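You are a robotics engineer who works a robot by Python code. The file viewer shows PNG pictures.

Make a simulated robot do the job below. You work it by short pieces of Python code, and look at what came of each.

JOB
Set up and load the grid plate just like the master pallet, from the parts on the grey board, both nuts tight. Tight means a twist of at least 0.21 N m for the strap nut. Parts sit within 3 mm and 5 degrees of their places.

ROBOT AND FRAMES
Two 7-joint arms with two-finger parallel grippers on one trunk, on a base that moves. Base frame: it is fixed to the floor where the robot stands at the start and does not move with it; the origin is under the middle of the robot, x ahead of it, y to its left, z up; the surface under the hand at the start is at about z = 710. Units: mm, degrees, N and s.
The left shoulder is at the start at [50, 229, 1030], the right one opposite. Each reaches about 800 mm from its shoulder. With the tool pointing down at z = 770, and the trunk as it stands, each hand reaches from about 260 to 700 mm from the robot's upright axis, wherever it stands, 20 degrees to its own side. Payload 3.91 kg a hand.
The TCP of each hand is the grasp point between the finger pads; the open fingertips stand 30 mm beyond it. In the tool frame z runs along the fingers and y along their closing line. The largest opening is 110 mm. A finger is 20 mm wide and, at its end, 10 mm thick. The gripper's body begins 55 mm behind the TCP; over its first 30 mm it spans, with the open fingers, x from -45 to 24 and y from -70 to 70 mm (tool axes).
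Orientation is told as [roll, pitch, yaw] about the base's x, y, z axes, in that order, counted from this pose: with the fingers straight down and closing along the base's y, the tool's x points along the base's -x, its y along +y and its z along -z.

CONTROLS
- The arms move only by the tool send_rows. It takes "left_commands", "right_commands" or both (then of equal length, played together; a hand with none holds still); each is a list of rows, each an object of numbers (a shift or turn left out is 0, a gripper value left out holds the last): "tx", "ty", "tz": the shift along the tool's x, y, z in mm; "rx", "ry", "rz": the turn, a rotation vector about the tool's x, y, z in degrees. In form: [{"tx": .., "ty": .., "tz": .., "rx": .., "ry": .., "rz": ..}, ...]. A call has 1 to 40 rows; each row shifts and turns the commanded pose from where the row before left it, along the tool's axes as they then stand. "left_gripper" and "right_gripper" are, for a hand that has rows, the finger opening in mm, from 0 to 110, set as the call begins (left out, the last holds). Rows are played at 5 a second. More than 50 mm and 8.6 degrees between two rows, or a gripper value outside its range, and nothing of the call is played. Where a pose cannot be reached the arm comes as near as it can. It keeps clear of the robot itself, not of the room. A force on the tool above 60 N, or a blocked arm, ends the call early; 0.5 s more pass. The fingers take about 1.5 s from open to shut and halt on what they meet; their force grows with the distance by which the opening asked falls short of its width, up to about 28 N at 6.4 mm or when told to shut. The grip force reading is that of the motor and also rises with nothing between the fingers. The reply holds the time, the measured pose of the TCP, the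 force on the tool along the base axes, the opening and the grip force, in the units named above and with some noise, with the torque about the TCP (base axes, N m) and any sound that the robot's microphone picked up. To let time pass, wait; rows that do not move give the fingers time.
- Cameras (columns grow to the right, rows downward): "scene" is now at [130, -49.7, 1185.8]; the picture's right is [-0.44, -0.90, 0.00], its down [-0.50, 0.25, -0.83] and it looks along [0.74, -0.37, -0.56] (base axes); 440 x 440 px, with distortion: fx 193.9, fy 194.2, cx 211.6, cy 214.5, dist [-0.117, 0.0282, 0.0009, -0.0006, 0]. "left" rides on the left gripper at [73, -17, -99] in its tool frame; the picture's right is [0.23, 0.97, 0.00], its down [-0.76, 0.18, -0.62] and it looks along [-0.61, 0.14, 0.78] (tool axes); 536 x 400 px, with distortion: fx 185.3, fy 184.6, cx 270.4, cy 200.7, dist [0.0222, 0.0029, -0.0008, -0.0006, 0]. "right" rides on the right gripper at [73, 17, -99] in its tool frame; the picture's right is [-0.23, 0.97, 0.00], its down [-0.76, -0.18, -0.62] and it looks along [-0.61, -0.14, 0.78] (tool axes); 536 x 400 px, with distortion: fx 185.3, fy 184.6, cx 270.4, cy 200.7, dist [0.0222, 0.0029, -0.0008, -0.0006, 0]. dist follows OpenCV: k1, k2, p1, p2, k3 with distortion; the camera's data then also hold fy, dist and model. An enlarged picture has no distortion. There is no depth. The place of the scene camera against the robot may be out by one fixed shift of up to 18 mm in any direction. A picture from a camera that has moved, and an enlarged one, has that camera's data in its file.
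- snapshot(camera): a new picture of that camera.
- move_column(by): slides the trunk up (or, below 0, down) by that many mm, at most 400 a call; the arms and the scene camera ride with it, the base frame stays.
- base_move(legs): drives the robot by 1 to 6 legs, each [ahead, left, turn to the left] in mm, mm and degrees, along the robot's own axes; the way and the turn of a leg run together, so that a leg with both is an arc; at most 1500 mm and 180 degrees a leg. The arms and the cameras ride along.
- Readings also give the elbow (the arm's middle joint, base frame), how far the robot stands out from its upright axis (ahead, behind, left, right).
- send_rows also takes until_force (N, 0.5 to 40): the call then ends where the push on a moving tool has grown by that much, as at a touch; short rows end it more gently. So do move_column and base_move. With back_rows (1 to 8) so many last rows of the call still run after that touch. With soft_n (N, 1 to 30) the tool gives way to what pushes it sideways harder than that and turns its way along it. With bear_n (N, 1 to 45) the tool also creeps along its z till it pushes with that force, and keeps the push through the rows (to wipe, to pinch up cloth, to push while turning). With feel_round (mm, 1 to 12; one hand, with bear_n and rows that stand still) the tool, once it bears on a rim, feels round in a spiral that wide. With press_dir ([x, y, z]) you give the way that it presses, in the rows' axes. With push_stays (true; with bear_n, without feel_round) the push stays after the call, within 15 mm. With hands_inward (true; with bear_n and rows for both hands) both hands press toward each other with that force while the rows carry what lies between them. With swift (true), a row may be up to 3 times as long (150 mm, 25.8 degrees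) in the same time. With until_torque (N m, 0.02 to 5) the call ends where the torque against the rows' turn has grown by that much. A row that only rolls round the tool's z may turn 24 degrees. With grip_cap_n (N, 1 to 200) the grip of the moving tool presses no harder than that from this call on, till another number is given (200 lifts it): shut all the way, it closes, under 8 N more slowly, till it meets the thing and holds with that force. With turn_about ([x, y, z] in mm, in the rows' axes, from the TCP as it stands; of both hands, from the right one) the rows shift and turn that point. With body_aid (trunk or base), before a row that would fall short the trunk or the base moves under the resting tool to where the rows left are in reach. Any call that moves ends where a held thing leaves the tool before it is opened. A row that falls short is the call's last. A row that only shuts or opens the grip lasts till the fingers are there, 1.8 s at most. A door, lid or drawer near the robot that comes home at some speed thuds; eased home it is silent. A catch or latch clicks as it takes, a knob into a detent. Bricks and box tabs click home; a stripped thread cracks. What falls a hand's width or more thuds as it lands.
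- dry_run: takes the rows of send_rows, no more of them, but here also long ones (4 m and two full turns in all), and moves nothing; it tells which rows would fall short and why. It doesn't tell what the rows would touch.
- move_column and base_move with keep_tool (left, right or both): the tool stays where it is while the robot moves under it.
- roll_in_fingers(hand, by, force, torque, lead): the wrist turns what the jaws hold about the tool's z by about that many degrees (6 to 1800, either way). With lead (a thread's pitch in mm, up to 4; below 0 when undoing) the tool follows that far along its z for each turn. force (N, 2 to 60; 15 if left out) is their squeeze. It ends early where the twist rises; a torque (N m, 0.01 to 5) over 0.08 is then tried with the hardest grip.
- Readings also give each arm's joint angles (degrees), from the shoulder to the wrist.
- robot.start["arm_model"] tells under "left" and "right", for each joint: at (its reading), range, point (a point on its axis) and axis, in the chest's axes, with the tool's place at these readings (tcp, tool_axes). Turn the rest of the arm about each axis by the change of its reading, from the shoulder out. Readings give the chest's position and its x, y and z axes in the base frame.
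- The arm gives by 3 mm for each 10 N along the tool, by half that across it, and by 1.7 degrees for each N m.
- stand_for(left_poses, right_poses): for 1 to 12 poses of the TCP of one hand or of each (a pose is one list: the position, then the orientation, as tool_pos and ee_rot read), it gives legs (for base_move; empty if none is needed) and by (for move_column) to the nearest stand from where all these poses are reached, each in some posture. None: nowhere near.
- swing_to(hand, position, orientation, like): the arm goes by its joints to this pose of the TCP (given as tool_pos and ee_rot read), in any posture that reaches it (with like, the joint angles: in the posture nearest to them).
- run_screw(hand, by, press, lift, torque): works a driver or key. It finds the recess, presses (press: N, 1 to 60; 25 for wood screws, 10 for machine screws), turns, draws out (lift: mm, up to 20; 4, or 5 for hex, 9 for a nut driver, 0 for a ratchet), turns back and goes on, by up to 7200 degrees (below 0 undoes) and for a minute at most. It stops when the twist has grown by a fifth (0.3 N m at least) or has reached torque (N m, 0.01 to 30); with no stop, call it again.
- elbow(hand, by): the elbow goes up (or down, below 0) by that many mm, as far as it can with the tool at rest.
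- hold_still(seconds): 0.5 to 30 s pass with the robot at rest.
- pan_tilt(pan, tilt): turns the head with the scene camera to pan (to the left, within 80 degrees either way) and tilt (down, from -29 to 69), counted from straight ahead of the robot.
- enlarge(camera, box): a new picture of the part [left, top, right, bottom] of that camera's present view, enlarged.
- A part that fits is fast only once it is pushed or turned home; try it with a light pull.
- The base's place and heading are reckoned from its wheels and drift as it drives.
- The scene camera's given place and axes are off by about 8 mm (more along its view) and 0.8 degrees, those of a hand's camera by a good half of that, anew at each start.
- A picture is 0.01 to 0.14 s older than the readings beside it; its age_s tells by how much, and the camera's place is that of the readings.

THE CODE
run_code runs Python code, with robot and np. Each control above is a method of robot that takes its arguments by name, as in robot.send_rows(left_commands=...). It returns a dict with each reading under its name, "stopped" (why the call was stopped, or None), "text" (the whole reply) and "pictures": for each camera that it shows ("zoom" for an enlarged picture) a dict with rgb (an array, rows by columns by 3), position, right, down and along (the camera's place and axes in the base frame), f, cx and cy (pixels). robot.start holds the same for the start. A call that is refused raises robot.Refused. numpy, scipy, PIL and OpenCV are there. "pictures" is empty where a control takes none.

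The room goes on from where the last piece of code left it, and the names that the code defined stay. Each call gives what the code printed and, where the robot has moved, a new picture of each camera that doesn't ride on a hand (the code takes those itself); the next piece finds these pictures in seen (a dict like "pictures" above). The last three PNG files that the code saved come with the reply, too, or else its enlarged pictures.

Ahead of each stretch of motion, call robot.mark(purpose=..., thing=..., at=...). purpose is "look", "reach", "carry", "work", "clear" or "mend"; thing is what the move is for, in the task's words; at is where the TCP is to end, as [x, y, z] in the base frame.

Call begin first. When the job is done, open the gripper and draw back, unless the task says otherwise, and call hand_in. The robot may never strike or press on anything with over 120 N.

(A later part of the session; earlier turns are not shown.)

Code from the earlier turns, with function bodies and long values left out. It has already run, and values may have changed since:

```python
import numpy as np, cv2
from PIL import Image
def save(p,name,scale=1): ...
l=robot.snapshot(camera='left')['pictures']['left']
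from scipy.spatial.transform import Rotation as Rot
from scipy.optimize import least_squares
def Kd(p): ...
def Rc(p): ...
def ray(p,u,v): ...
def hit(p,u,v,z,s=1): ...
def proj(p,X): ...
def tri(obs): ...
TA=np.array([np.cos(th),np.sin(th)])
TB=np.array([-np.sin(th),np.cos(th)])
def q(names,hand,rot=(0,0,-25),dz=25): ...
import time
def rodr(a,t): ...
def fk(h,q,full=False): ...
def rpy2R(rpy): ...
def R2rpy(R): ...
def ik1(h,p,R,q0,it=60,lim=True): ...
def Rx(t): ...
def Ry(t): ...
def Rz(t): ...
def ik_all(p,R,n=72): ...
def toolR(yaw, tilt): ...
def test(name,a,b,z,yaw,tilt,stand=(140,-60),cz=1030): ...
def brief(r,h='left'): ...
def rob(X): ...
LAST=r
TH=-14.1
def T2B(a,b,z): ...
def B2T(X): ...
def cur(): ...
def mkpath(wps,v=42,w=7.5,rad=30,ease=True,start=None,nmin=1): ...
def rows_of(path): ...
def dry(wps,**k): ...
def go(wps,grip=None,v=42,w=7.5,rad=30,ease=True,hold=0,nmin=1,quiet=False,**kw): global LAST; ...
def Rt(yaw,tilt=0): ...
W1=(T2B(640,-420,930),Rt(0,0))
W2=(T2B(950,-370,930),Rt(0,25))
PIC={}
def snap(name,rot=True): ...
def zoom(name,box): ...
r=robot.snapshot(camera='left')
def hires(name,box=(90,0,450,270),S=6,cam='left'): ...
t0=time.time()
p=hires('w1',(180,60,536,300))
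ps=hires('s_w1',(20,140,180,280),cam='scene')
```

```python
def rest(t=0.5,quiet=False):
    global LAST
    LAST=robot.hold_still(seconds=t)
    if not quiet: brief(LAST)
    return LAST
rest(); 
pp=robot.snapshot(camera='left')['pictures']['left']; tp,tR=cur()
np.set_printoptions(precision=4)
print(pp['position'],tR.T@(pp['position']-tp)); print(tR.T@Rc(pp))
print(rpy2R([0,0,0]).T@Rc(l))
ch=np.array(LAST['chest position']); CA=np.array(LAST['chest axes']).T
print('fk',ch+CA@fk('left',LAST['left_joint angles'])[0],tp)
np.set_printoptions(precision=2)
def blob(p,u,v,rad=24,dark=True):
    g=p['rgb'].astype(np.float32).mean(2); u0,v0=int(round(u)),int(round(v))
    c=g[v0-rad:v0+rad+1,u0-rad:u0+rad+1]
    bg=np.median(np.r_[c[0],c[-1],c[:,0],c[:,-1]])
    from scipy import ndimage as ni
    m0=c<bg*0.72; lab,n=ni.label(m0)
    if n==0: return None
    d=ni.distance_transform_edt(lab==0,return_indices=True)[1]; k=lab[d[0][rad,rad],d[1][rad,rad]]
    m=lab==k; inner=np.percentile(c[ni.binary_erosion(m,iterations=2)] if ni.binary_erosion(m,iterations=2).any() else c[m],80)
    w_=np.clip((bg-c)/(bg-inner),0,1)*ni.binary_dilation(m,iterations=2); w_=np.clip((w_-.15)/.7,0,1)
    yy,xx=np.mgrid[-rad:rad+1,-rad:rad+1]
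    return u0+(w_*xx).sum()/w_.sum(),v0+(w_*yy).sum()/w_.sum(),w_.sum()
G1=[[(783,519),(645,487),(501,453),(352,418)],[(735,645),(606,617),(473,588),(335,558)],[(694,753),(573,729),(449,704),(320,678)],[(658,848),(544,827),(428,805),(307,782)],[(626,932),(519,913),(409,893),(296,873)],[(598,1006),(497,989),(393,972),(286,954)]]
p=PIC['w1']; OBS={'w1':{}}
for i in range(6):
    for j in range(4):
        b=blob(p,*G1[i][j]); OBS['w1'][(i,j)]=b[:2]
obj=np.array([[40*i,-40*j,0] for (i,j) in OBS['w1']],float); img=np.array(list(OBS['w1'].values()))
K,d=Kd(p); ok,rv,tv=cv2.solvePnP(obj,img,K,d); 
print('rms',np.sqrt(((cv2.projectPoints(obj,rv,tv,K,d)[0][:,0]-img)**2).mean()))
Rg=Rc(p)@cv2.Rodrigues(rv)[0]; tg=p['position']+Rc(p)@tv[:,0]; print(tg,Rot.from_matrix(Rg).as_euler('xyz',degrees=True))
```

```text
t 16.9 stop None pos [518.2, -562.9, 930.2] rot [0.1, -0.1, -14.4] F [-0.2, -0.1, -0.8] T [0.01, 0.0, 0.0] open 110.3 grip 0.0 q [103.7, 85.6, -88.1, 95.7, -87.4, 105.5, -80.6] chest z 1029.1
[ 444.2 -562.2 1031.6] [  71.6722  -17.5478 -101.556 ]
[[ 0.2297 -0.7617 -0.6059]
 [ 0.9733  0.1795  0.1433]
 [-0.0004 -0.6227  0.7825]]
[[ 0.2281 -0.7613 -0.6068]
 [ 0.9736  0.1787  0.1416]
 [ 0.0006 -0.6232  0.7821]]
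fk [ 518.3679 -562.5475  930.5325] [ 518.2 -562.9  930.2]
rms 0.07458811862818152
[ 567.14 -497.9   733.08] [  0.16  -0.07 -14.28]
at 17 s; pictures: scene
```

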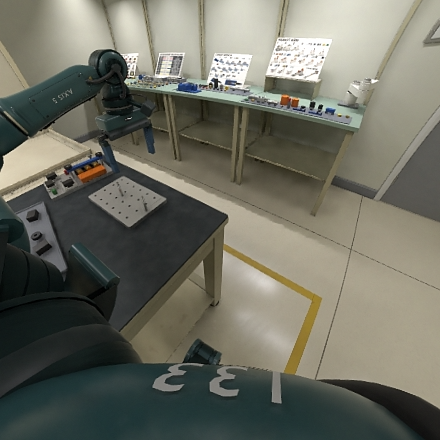

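```python
W2=(T2B(935,-375,925),Rt(0,25))
robot.mark(purpose='look',thing='master pallet',at=W2[0].tolist())
go([W2],hold=2)
p=hires('w2',(170,70,370,250)); print(p['tR'].T@(p['position']-p['tp']))
Image.fromarray(p['rgb'][::-1,::-1]).save('a.png')
```

```text
t 19.3 stop None pos [815.6, -590.6, 927.2] rot [0.1, -25.2, -13.8] F [-0.2, -0.6, 1.0] T [0.0, 0.01, 0.04] open 110.3 grip 0.1 q [97.3, 82.9, -83.3, 49.1, -118.9, 86.2, -126.6] chest z 1034.0
  err [0.13 0.88 2.2 ] [ 0.04 -0.22  0.34] elbow [609.1, -304.4, 1043.2]
   ["left joints allow a turn about the tool's z of: [40.0, -300.0]", 'stops so far: 1']
[ 72.27 -16.51 -99.46]
at 19 s; pictures: scene, a.png
```

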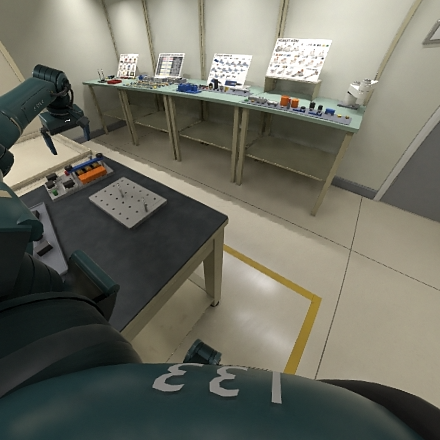

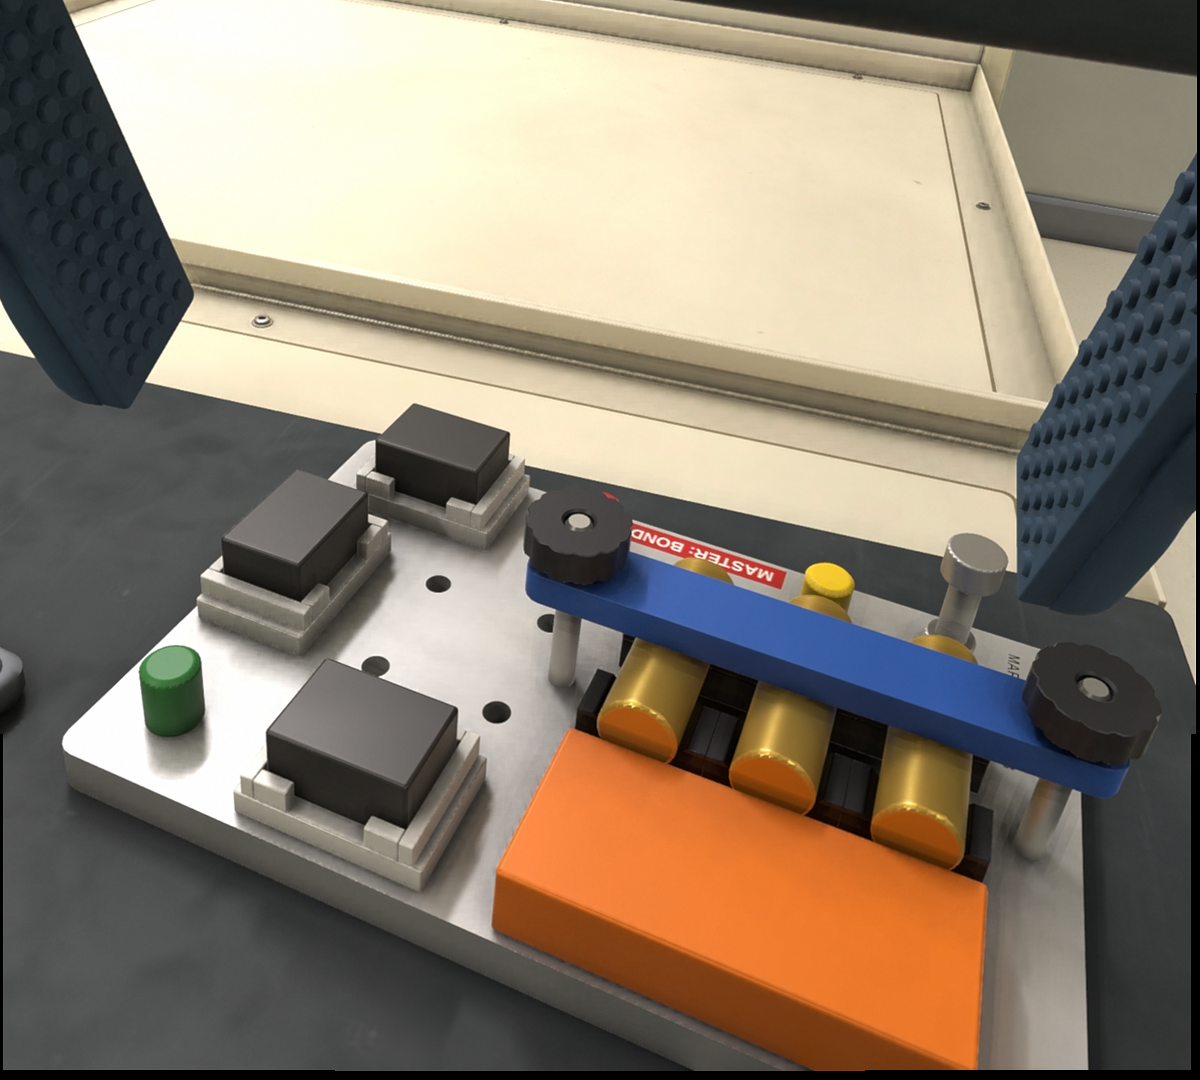

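```python
p=hires('w2',(150,30,400,200))
# plate outline from the grid plate picture
def camhit(K,rv,tv,u,v,z=0):
    R=cv2.Rodrigues(rv)[0]; o=-R.T@tv[:,0]; d=R.T@np.linalg.inv(K)@np.array([u,v,1.]); return o+d*(z-o[2])/d[2]
K1=Kd(PIC['w1'])[0]; rv1,tv1=rv.copy(),tv.copy()
for uv in [(600,303),(262,500),(232,850),(430,1018),(780,705),(601,356),(494,786)]: print(uv,camhit(K1,rv1,tv1,*uv))
Image.fromarray(p['rgb'][::-1,::-1]).save('a.png'); print(p['rgb'].shape)
```

```text
(600, 303) [-41.72 -63.7    0.  ]
(262, 500) [  27.72 -141.32    0.  ]
(232, 850) [ 154.46 -142.17    0.  ]
(430, 1018) [221.9  -61.91   0.  ]
(780, 705) [56.79 20.7   0.  ]
(601, 356) [-29.8  -60.24   0.  ]
(494, 786) [107.45 -59.85   0.  ]
(1020, 1500, 3)
at 19 s; pictures: a.png
```

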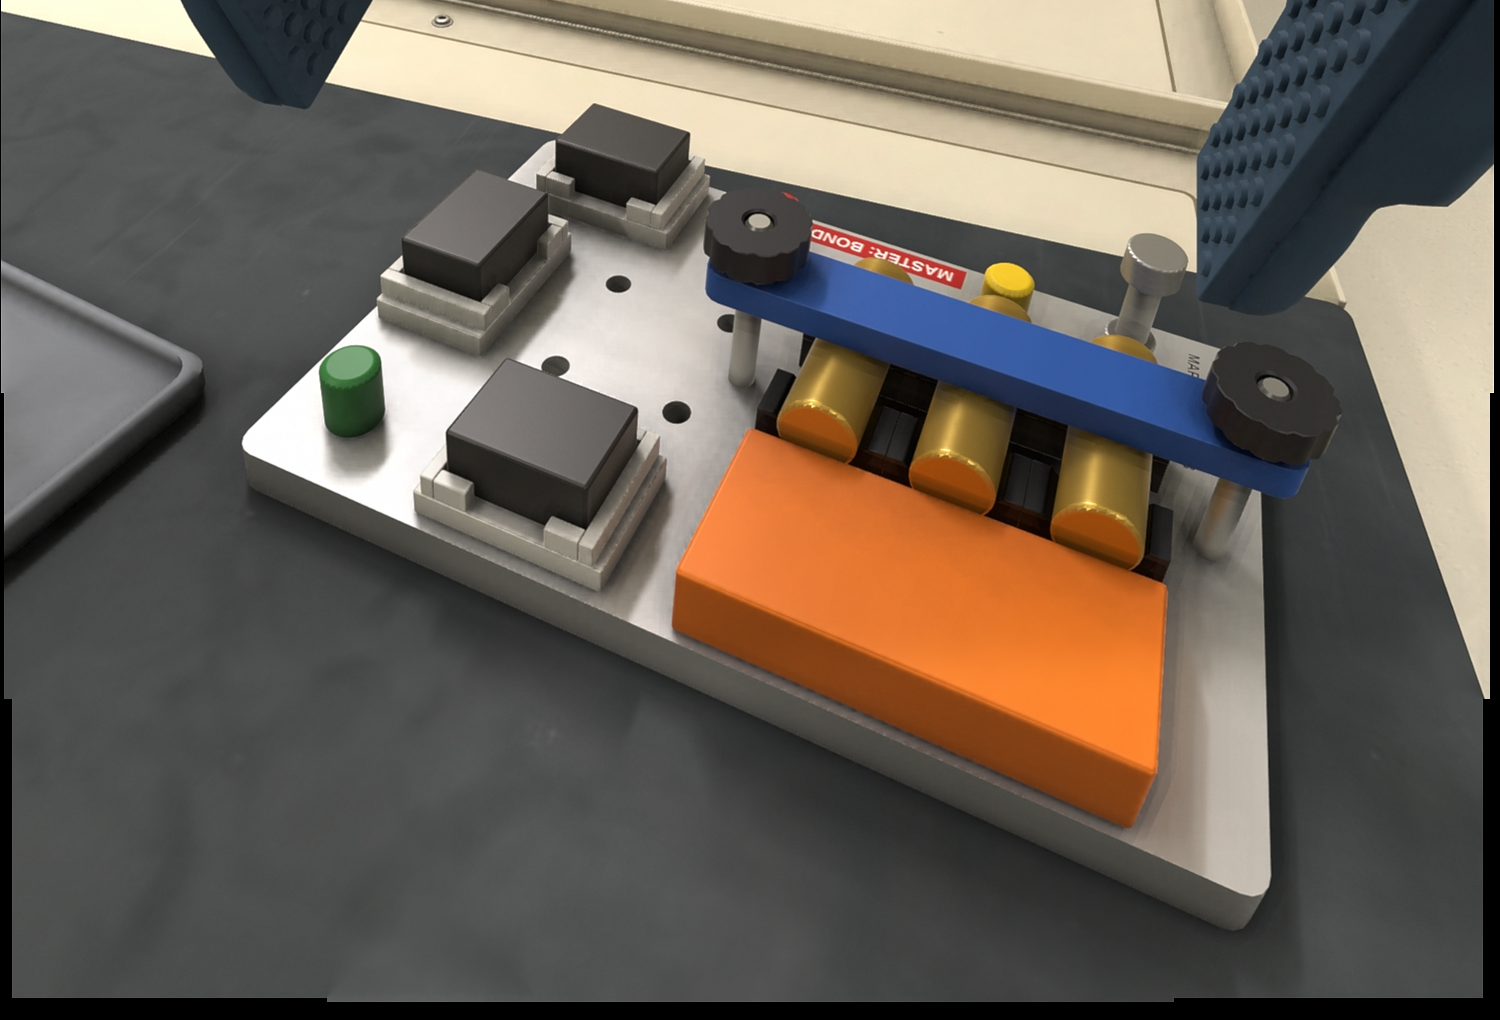

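```python
def flip(p):
    q=dict(p); Hh,W=p['rgb'].shape[:2]; q['rgb']=np.ascontiguousarray(p['rgb'][::-1,::-1]); q['right']=-np.array(p['right']); q['down']=-np.array(p['down']); q['cx']=W-1-p['cx']; q['cy']=Hh-1-p['cy']; return q
def withpose(p,R,o):
    q=dict(p); q['right'],q['down'],q['along']=R.T; q['position']=np.array(o); return q
m=flip(PIC['w2'])
hs={(3,1):blob(m,677,412)[:2],(4,2):blob(m,618,284)[:2]}
hs[(4,1)]=(555.5,366.5); hs[(3,2)]=(729,323)
edges=[((300,477),1,22),((1100,838),1,22),((600,612.5),1,22),((1268,780),0,-42),((1262,560),0,-42),((280,402),0,222),((525,164),0,222),((900,248),1,-142),((1200,341),1,-142)]
Rm0=Rz(TH+90-7); tm0=np.array([850,-700,733.])
def mcam(x):
    Rm=Rot.from_rotvec(x[:3]).as_matrix()@Rm0; return withpose(m,Rm.T@Rc(m),Rm.T@(m['position']-x[3:]))
def res(x):
    c=mcam(x); r=[]
    for (i,j),uv in hs.items(): r+=list((hit(c,*uv,0)[:2]-[40*i,-40*j])*(2 if (i,j) in[(3,1),(4,2)] else 1))
    for uv,k,val in edges: r.append(hit(c,*uv,0)[k]-val)
    r+=list(x[:2]*60)
    return r
sol=least_squares(res,np.r_[0,0,0,tm0]); print(sol.x,np.round(sol.fun,2)); mc=mcam(sol.x); print('cam in master',mc['position'])
def vert(c,top,bot,z0=0):
    B=hit(c,*bot,z0); d=ray(c,*top); o=c['position']; t=((B-o)[:2]@d[:2])/(d[:2]@d[:2]); return B,(o+t*d)
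for n,t_,b_ in [('orange c1',(677,569),(673,627)),('orange c2',(1156,770),(1131,826)),('nest1 c',(601,571),(601,591)),('nest1 d',(415,489),(416,511)),('nest2 c',(479,335),(478,354)),('nest3 c',(666,236),(665,249))]:
    print(n,*vert(mc,t_,b_))
def overlay(c,segs=(),pts=(),name='a.png',box=None,s=1,gamma=1):
    im=c['rgb']
    if gamma!=1: im=(255*(im/255.)**gamma).astype(np.uint8)
    x0,y0=0,0
    if box is not None:
        x0,y0,x1,y1=[int(round(b)) for b in box]; x0=max(x0,0);y0=max(y0,0); im=im[y0:y1,x0:x1]
    im=cv2.resize(np.ascontiguousarray(im),None,fx=s,fy=s,interpolation=cv2.INTER_CUBIC)
    T=lambda X:((proj(c,X)-[x0,y0]+.5)*s-.5)
    for sg in segs:
        cv2.polylines(im,[np.round(T(sg)*16).astype(np.int32)],False,(0,255,255),1,cv2.LINE_AA,4)
    for X in pts:
        u,v=T(X)[0]; cv2.drawMarker(im,(int(round(u)),int(round(v))),(255,0,255),cv2.MARKER_CROSS,9,1)
    if name: Image.fromarray(im).save(name)
    return im
def circ(c,r,R=np.eye(3),n=40): 
    t=np.linspace(0,2*np.pi,n); return np.array(c)+(np.c_[r*np.cos(t),r*np.sin(t),0*t])@R.T
overlay(mc,[circ([40*i,-40*j,0],4) for i in range(6) for j in range(4)],gamma=.7)
```

```text
[  -0.     -0.01   -0.03  855.88 -679.78  730.57] [-0.1  -0.51  0.36 -0.08 -0.16 -0.04  0.2   0.05 -0.02  0.61  0.28 -0.25  0.23 -0.47 -0.08  0.67 -0.37 -0.23 -0.32]
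cam in master [ 32.69 173.9  256.99]
orange c1 [92.88 18.29  0.  ] [93.03 18.35 21.28]
orange c2 [-14.27  17.57   0.  ] [-14.35  17.59  21.03]
nest1 c [112.79  17.35   0.  ] [112.93  17.42   7.54]
nest1 d [166.34  17.75   0.  ] [166.2   17.63   8.24]
nest2 c [183.03 -34.19   0.  ] [182.63 -34.48   7.59]
nest3 c [ 153.95 -102.58    0.  ] [ 153.89 -102.61    5.72]
at 19 s; pictures: a.png
```

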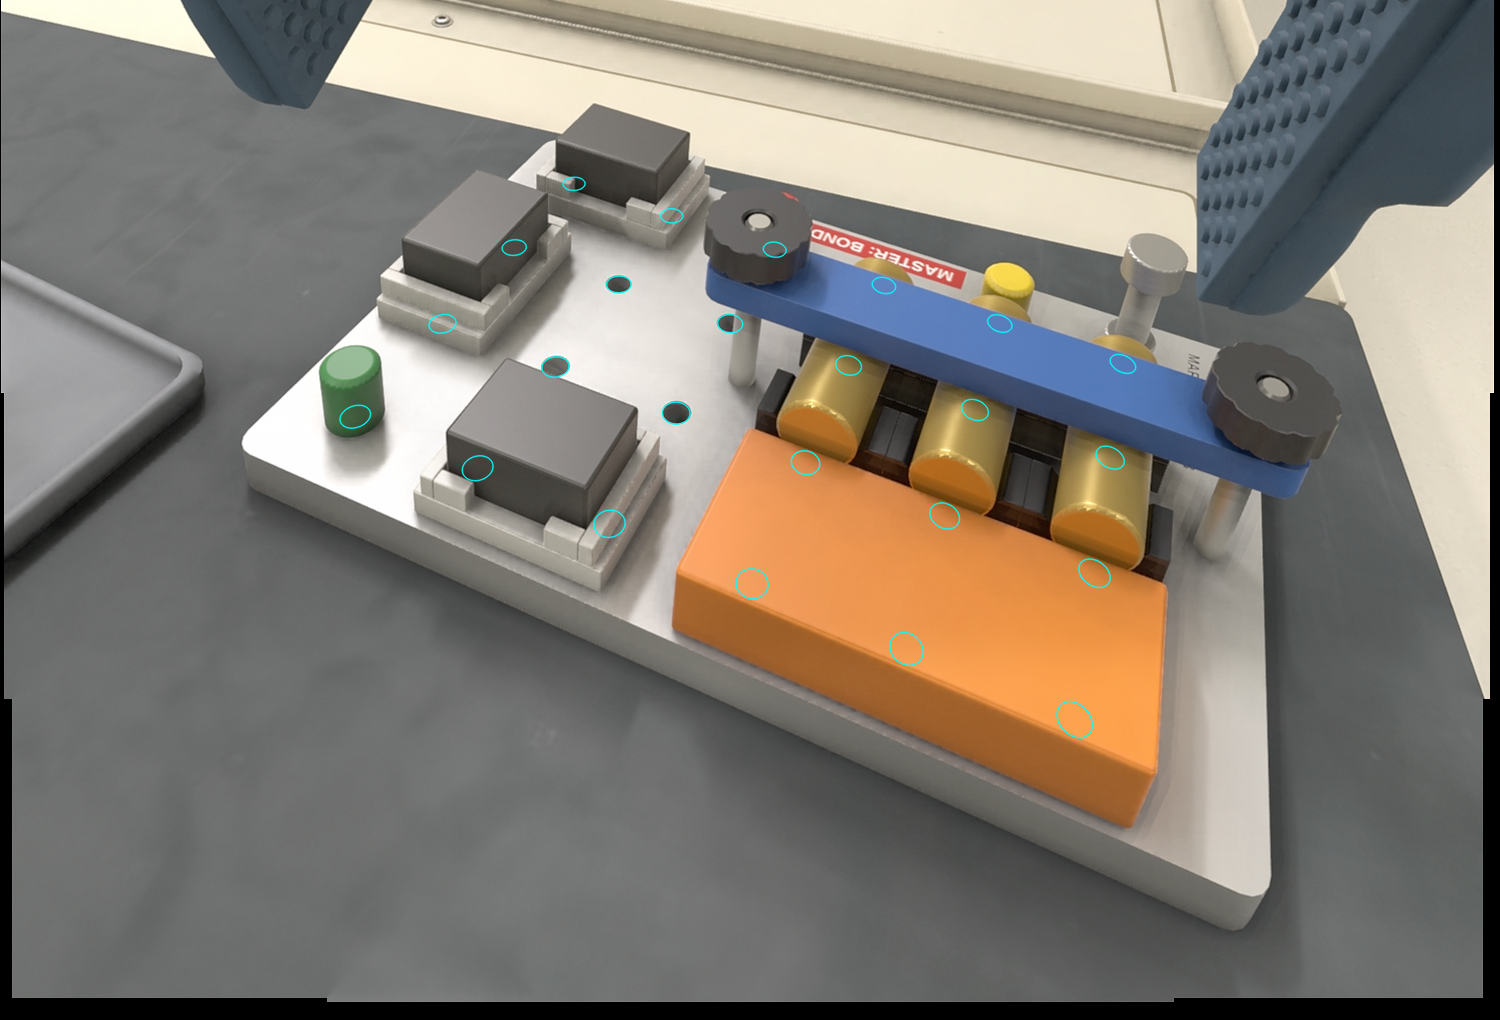

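```python
def crop(c,box,s=2,name='a.png',gamma=1,grid=True,segs=(),pts=()):
    im=overlay(c,segs,pts,None,box,s,gamma).copy(); x0,y0,x1,y1=[int(round(b)) for b in box]; x0=max(x0,0);y0=max(y0,0)
    print(name,'origin',x0,y0,'scale',s)
    q=dict(c); q['rgb']=im; q['f']=c['f']*s; q['cx']=(c['cx']-x0+.5)*s-.5; q['cy']=(c['cy']-y0+.5)*s-.5
    if name: Image.fromarray(im).save(name)
    return q
def hitp(c,u,v,k,val):
    d=ray(c,u,v); o=np.array(c['position']); return o+d*(val-o[k])/d[k]
c1=crop(mc,(680,170,1360,620),2,'a.png',.6)
c2=crop(mc,(300,80,740,610),2,'b.png',.8)
print('orange back',hit(mc,749,431,21.2),hit(mc,1167,590,21.2))
print('green top',hitp(mc,351,364,1,0),'yellow',hitp(mc,1009,276,1,-120),'jack',hitp(mc,1156,252,1,-120),'stud',hitp(mc,759,221,1,-60),hitp(mc,1274,386,1,-60))
```

```text
a.png origin 680 170 scale 2
b.png origin 300 80 scale 2
orange back [ 92.85 -25.24  21.2 ] [-14.07 -25.19  21.2 ]
green top [199.34   0.    20.13] yellow [  40.53 -120.     19.94] jack [   0.52 -120.     45.56] stud [107.49 -60.    60.37] [-27.69 -60.    60.59]
at 19 s; pictures: a.png, b.png
```

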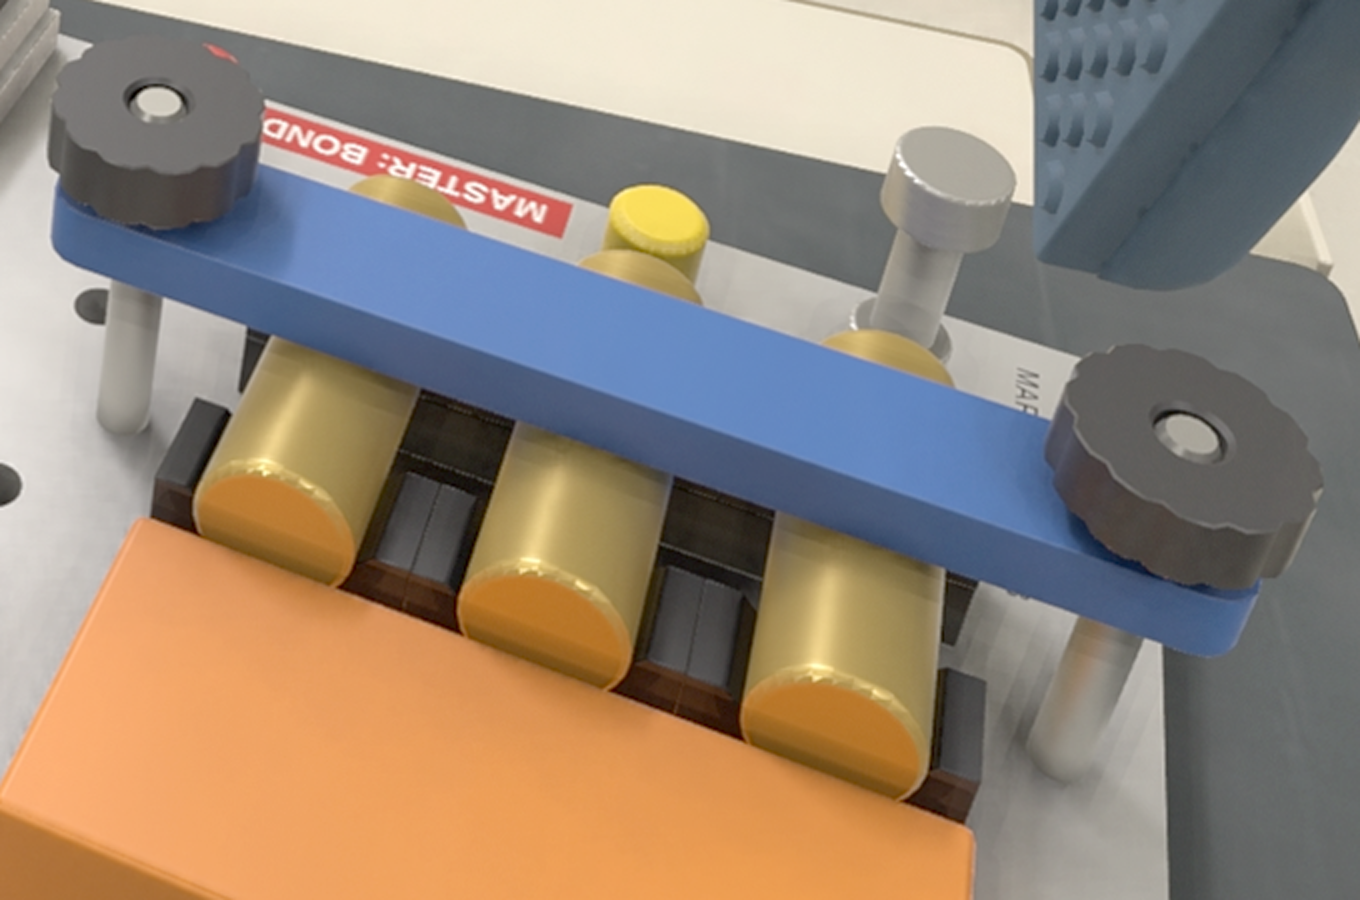

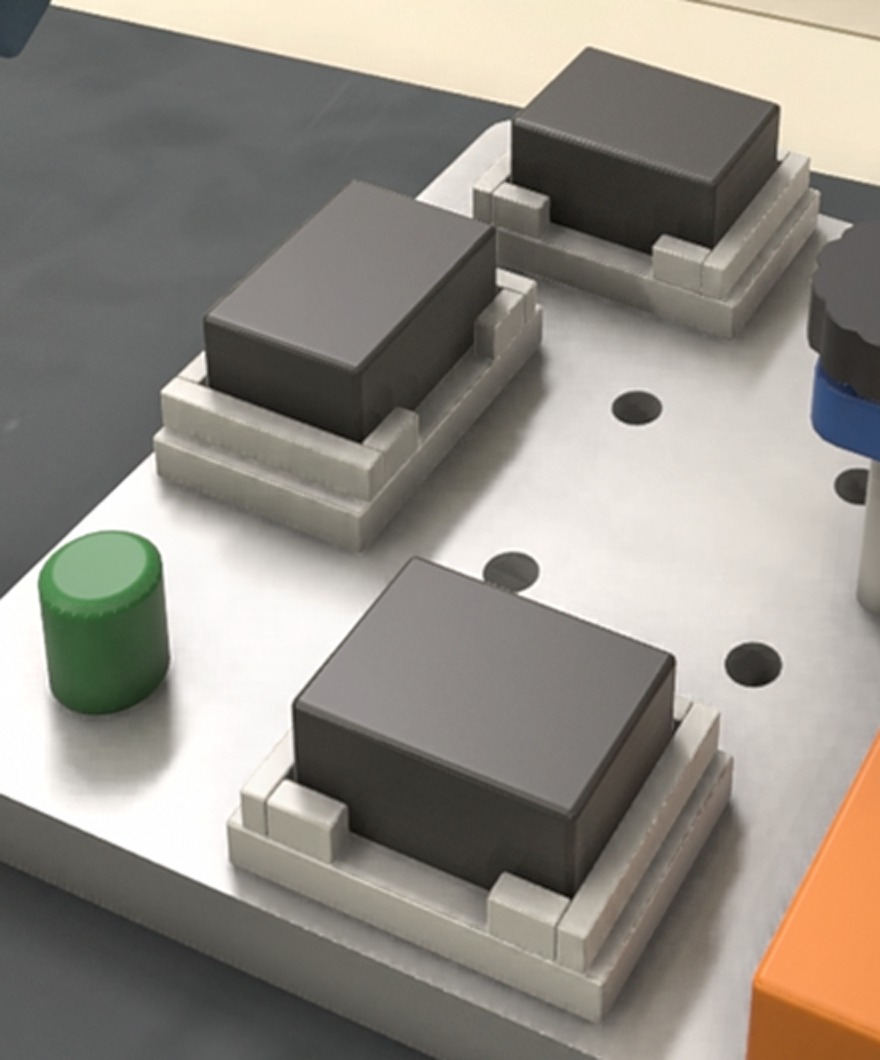

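```python
print('strap',vert(c1,(1235,622),(1222,652),38), [hit(c1,*uv,48) for uv in [(500,366),(900,500),(500,236),(900,374)]],[hit(c1,*uv,38) for uv in [(500,415),(900,553)]])
for v_ in (-26,-28,-30): print('bar faces',v_,[hitp(c1,*uv,1,v_) for uv in [(194,505),(357,555),(262,461),(458,605),(634,660),(535,559),(742,715),(928,770),(822,664)]])
for z_ in (18,20,22): print('rail top',z_,[hit(c1,*uv,z_)[:2] for uv in [(156,479),(198,398),(229,408),(978,781),(985,680),(945,668),(375,556),(407,472),(441,483),(405,572),(688,673),(708,577)]])
print('rail2 vert',vert(c1,(977,583),(953,643)))
for z_ in (24,26,28): print('blk',z_,[hit(c2,*uv,z_)[:2] for uv in [(295,704),(570,811),(677,655),(416,556)]])
print('nest wall',[hit(c2,*uv,z_) for uv,z_ in [((582,967),8),((582,937),14),((241,818),8),((241,790),14),((488,926),8),((333,861),8),((733,760),8),((719,712),14)]])
print('blk vert',vert(c2,(570,811),(573,897),14), vert(c2,(582,937),(582,967),8))
print('green r',hit(c2,39,585,19),hit(c2,163,565,19))
print('jack',hitp(c1,883,175,1,-120),hitp(c1,1016,190,1,-120),hitp(c1,940,251,1,-112),hitp(c1,945,208,1,-112),hitp(c1,850,322,1,-120),hitp(c1,880,290,1,-120),hitp(c1,945,305,1,-120))
print('nut',hit(c1,1056,420,61),hit(c1,1323,485,61),hit(c1,1187,432,61),hitp(c1,1195,530,1,-45),hitp(c1,1180,583,1,-45))
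```

```text
strap (array([-37.68, -50.19,  38.  ]), array([-37.64, -50.2 ,  43.27])) [array([ 53.2 , -45.99,  48.  ]), array([  2.62, -46.43,  48.  ]), array([ 59.11, -69.96,  48.  ]), array([  4.49, -68.45,  48.  ])] [array([ 52.07, -47.94,  38.  ]), array([  0.43, -48.14,  38.  ])]
bar faces -26 [array([ 85.89, -26.  ,  27.08]), array([ 63.9 , -26.  ,  28.97]), array([ 77.84, -26.  ,  38.86]), array([ 50.31, -26.  ,  26.9 ]), array([ 28.27, -26.  ,  28.7 ]), array([ 42.45, -26.  ,  39.15]), array([ 14.58, -26.  ,  26.33]), array([ -6.86, -26.  ,  28.67]), array([  7.81, -26.  ,  39.12])]
bar faces -28 [array([ 86.42, -28.  ,  24.78]), array([ 64.21, -28.  ,  26.68]), array([ 78.29, -28.  ,  36.68]), array([ 50.49, -28.  ,  24.6 ]), array([ 28.23, -28.  ,  26.42]), array([ 42.55, -28.  ,  36.97]), array([ 14.4 , -28.  ,  24.02]), array([ -7.25, -28.  ,  26.39]), array([  7.56, -28.  ,  36.94])]
bar faces -30 [array([ 86.95, -30.  ,  22.48]), array([ 64.52, -30.  ,  24.4 ]), array([ 78.74, -30.  ,  34.5 ]), array([ 50.66, -30.  ,  22.3 ]), array([ 28.18, -30.  ,  24.14]), array([ 42.65, -30.  ,  34.79]), array([ 14.22, -30.  ,  21.71]), array([ -7.65, -30.  ,  24.1 ]), array([  7.31, -30.  ,  34.76])]
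rail top 18 [array([ 94.28, -35.77]), array([ 94.26, -51.94]), array([ 89.61, -52.15]), array([-14.63, -36.45]), array([-14.64, -52.16]), array([ -9.64, -51.78]), array([ 63.16, -36.5 ]), array([ 63.2 , -52.16]), array([ 58.36, -52.37]), array([ 58.78, -35.76]), array([ 21.29, -36.44]), array([ 21.33, -52.71])]
rail top 20 [array([ 93.76, -34.01]), array([ 93.75, -50.05]), array([ 89.14, -50.25]), array([-14.24, -34.69]), array([-14.25, -50.27]), array([ -9.28, -49.89]), array([ 62.91, -34.74]), array([ 62.95, -50.27]), array([ 58.14, -50.47]), array([ 58.57, -34.  ]), array([ 21.38, -34.68]), array([ 21.43, -50.81])]
rail top 22 [array([ 93.25, -32.26]), array([ 93.23, -48.16]), array([ 88.66, -48.36]), array([-13.84, -32.93]), array([-13.85, -48.38]), array([ -8.93, -48.  ]), array([ 62.65, -32.98]), array([ 62.69, -48.37]), array([ 57.93, -48.58]), array([ 58.35, -32.25]), array([ 21.48, -32.92]), array([ 21.52, -48.91])]
rail2 vert (array([-13.6 , -73.62,   0.  ]), array([-13.84, -73.57,  12.35]))
blk 24 [array([160.91,  10.41]), array([122.13,   9.56]), array([121.45, -17.35]), array([161.11, -17.12])]
blk 26 [array([159.81,  11.81]), array([121.36,  10.97]), array([120.69, -15.71]), array([160.  , -15.48])]
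blk 28 [array([158.71,  13.22]), array([120.59,  12.38]), array([119.93, -14.07]), array([158.9 , -13.84])]
nest wall [array([116.  ,  16.96,   8.  ]), array([115.92,  17.31,  14.  ]), array([165.2 ,  16.86,   8.  ]), array([164.51,  17.28,  14.  ]), array([129.07,  16.94,   8.  ]), array([151.2 ,  17.23,   8.  ]), array([112.71, -17.92,   8.  ]), array([115.84, -19.43,  14.  ])]
blk vert (array([119.56,  13.05,  14.  ]), array([120.07,  13.33,  29.35])) (array([116.  ,  16.96,   8.  ]), array([116.09,  17.  ,  13.52]))
green r [205.6    5.13  19.  ] [193.39  -4.85  19.  ]
jack [   9.55 -120.     39.96] [  -9.05 -120.     44.41] [  -0.62 -112.     35.48] [   0.55 -112.     43.37] [   7.93 -120.     10.52] [   5.06 -120.     18.5 ] [  -4.65 -120.     19.54]
nut [-12.24 -54.21  61.  ] [-42.67 -57.92  61.  ] [-27.4  -59.52  61.  ] [-28.33 -45.    59.7 ] [-29.05 -45.    51.23]
at 19 s; pictures: none, as the robot has not moved
```

```python
W3=(T2B(850,-130,925),Rt(79,10))
d=dry([W3,(T2B(702,-22,830),Rt(169,0))])
if 'every row' in d['text']:
    robot.mark(purpose='reach',thing='green pin',at=T2B(702,-22,770).tolist())
    go([W3],hold=2)
    p=hires('w3',(110,40,440,270)); print(p['tR'].T@(p['position']-p['tp']))
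    b3=flip(p); save(b3,'a.png',0.75)
```

```text
25 rows: every row is in reach
t 22.2 stop None pos [792.2, -333.5, 922.6] rot [0.0, -9.7, 64.8] F [0.7, 0.0, -0.3] T [0.0, 0.0, 0.0] open 110.3 grip 0.1 q [88.8, 119.6, -76.1, 79.7, -99.7, 108.4, -54.3] chest z 1037.2
  err [-0.52 -0.34 -2.4 ] [-0.27  0.13 -0.1 ] elbow [627.0, -109.6, 1047.1]
   ["left joints allow a turn about the tool's z of: [110.0, -220.0]", 'stops so far: 1']
[  72.12  -17.67 -100.69]
at 22 s; pictures: scene, a.png
```

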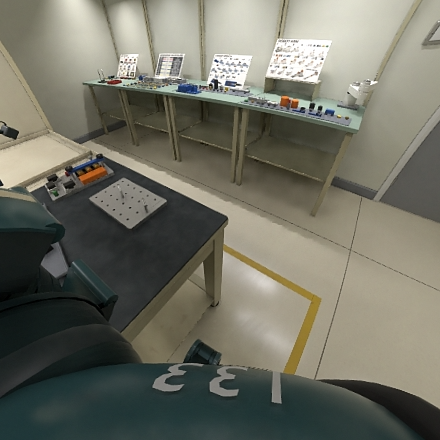

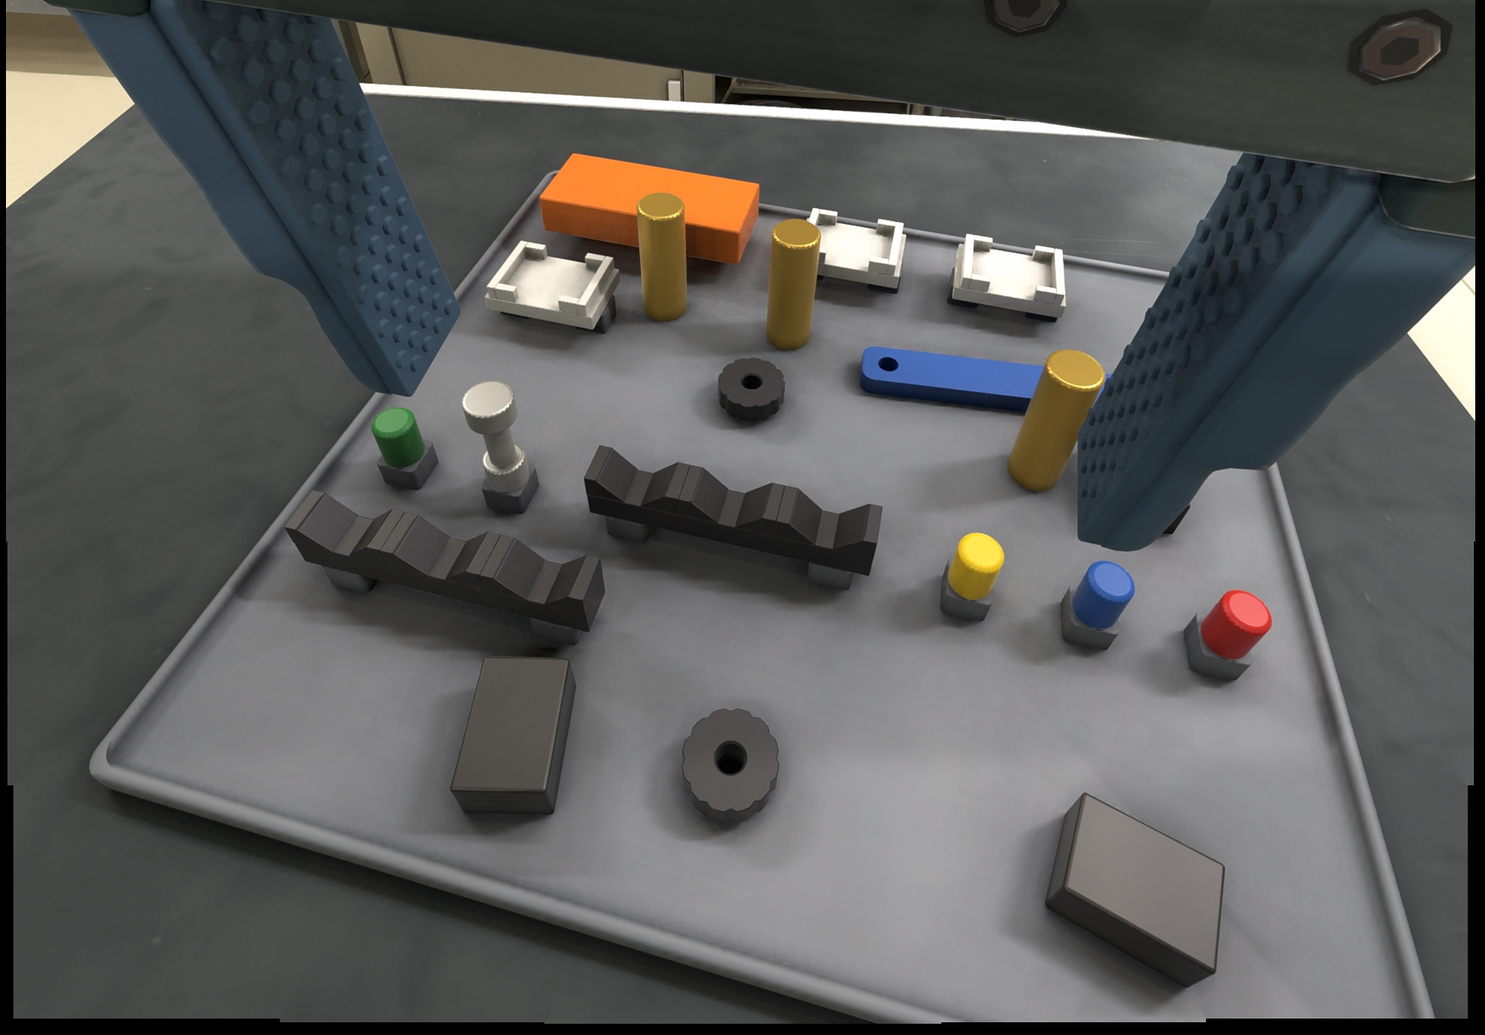

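```python
def H3(u,v,z): return B2T(hit(b3,u,v,z,.75))
for z_ in (750,755,760):
    A_,B_=H3(285,527,z_),H3(587,591,z_); C_,D_=H3(583,476,z_),H3(875,540,z_); E_,F_=H3(540,201,z_),H3(743,229,z_)
    print(z_,'rail1',np.linalg.norm(A_-B_),'rail2',np.linalg.norm(C_-D_),'orange',np.linalg.norm(E_-F_),np.degrees(np.arctan2(*(B_-A_)[1::-1])))
ca=crop(b3,(350,480,950,900),2.2,'a.png',.7)
cb=crop(b3,(620,180,1500,600),1.6,'b.png',.8)
cc=crop(b3,(1150,440,1750,940),2,'c.png',.8)
```

```text
750 rail1 111.38217382108601 rail2 110.76262198716731 orange 110.26971757452903 -9.634987132147943
755 rail1 109.23773458694863 rail2 108.63011097470742 orange 108.14669644294389 -9.634987132147964
760 rail1 107.0932953528117 rail2 106.49759996224735 orange 106.02367531135876 -9.63498713214794
a.png origin 350 480 scale 2.2
b.png origin 620 180 scale 1.6
c.png origin 1150 440 scale 2
at 22 s; pictures: a.png, b.png, c.png
```

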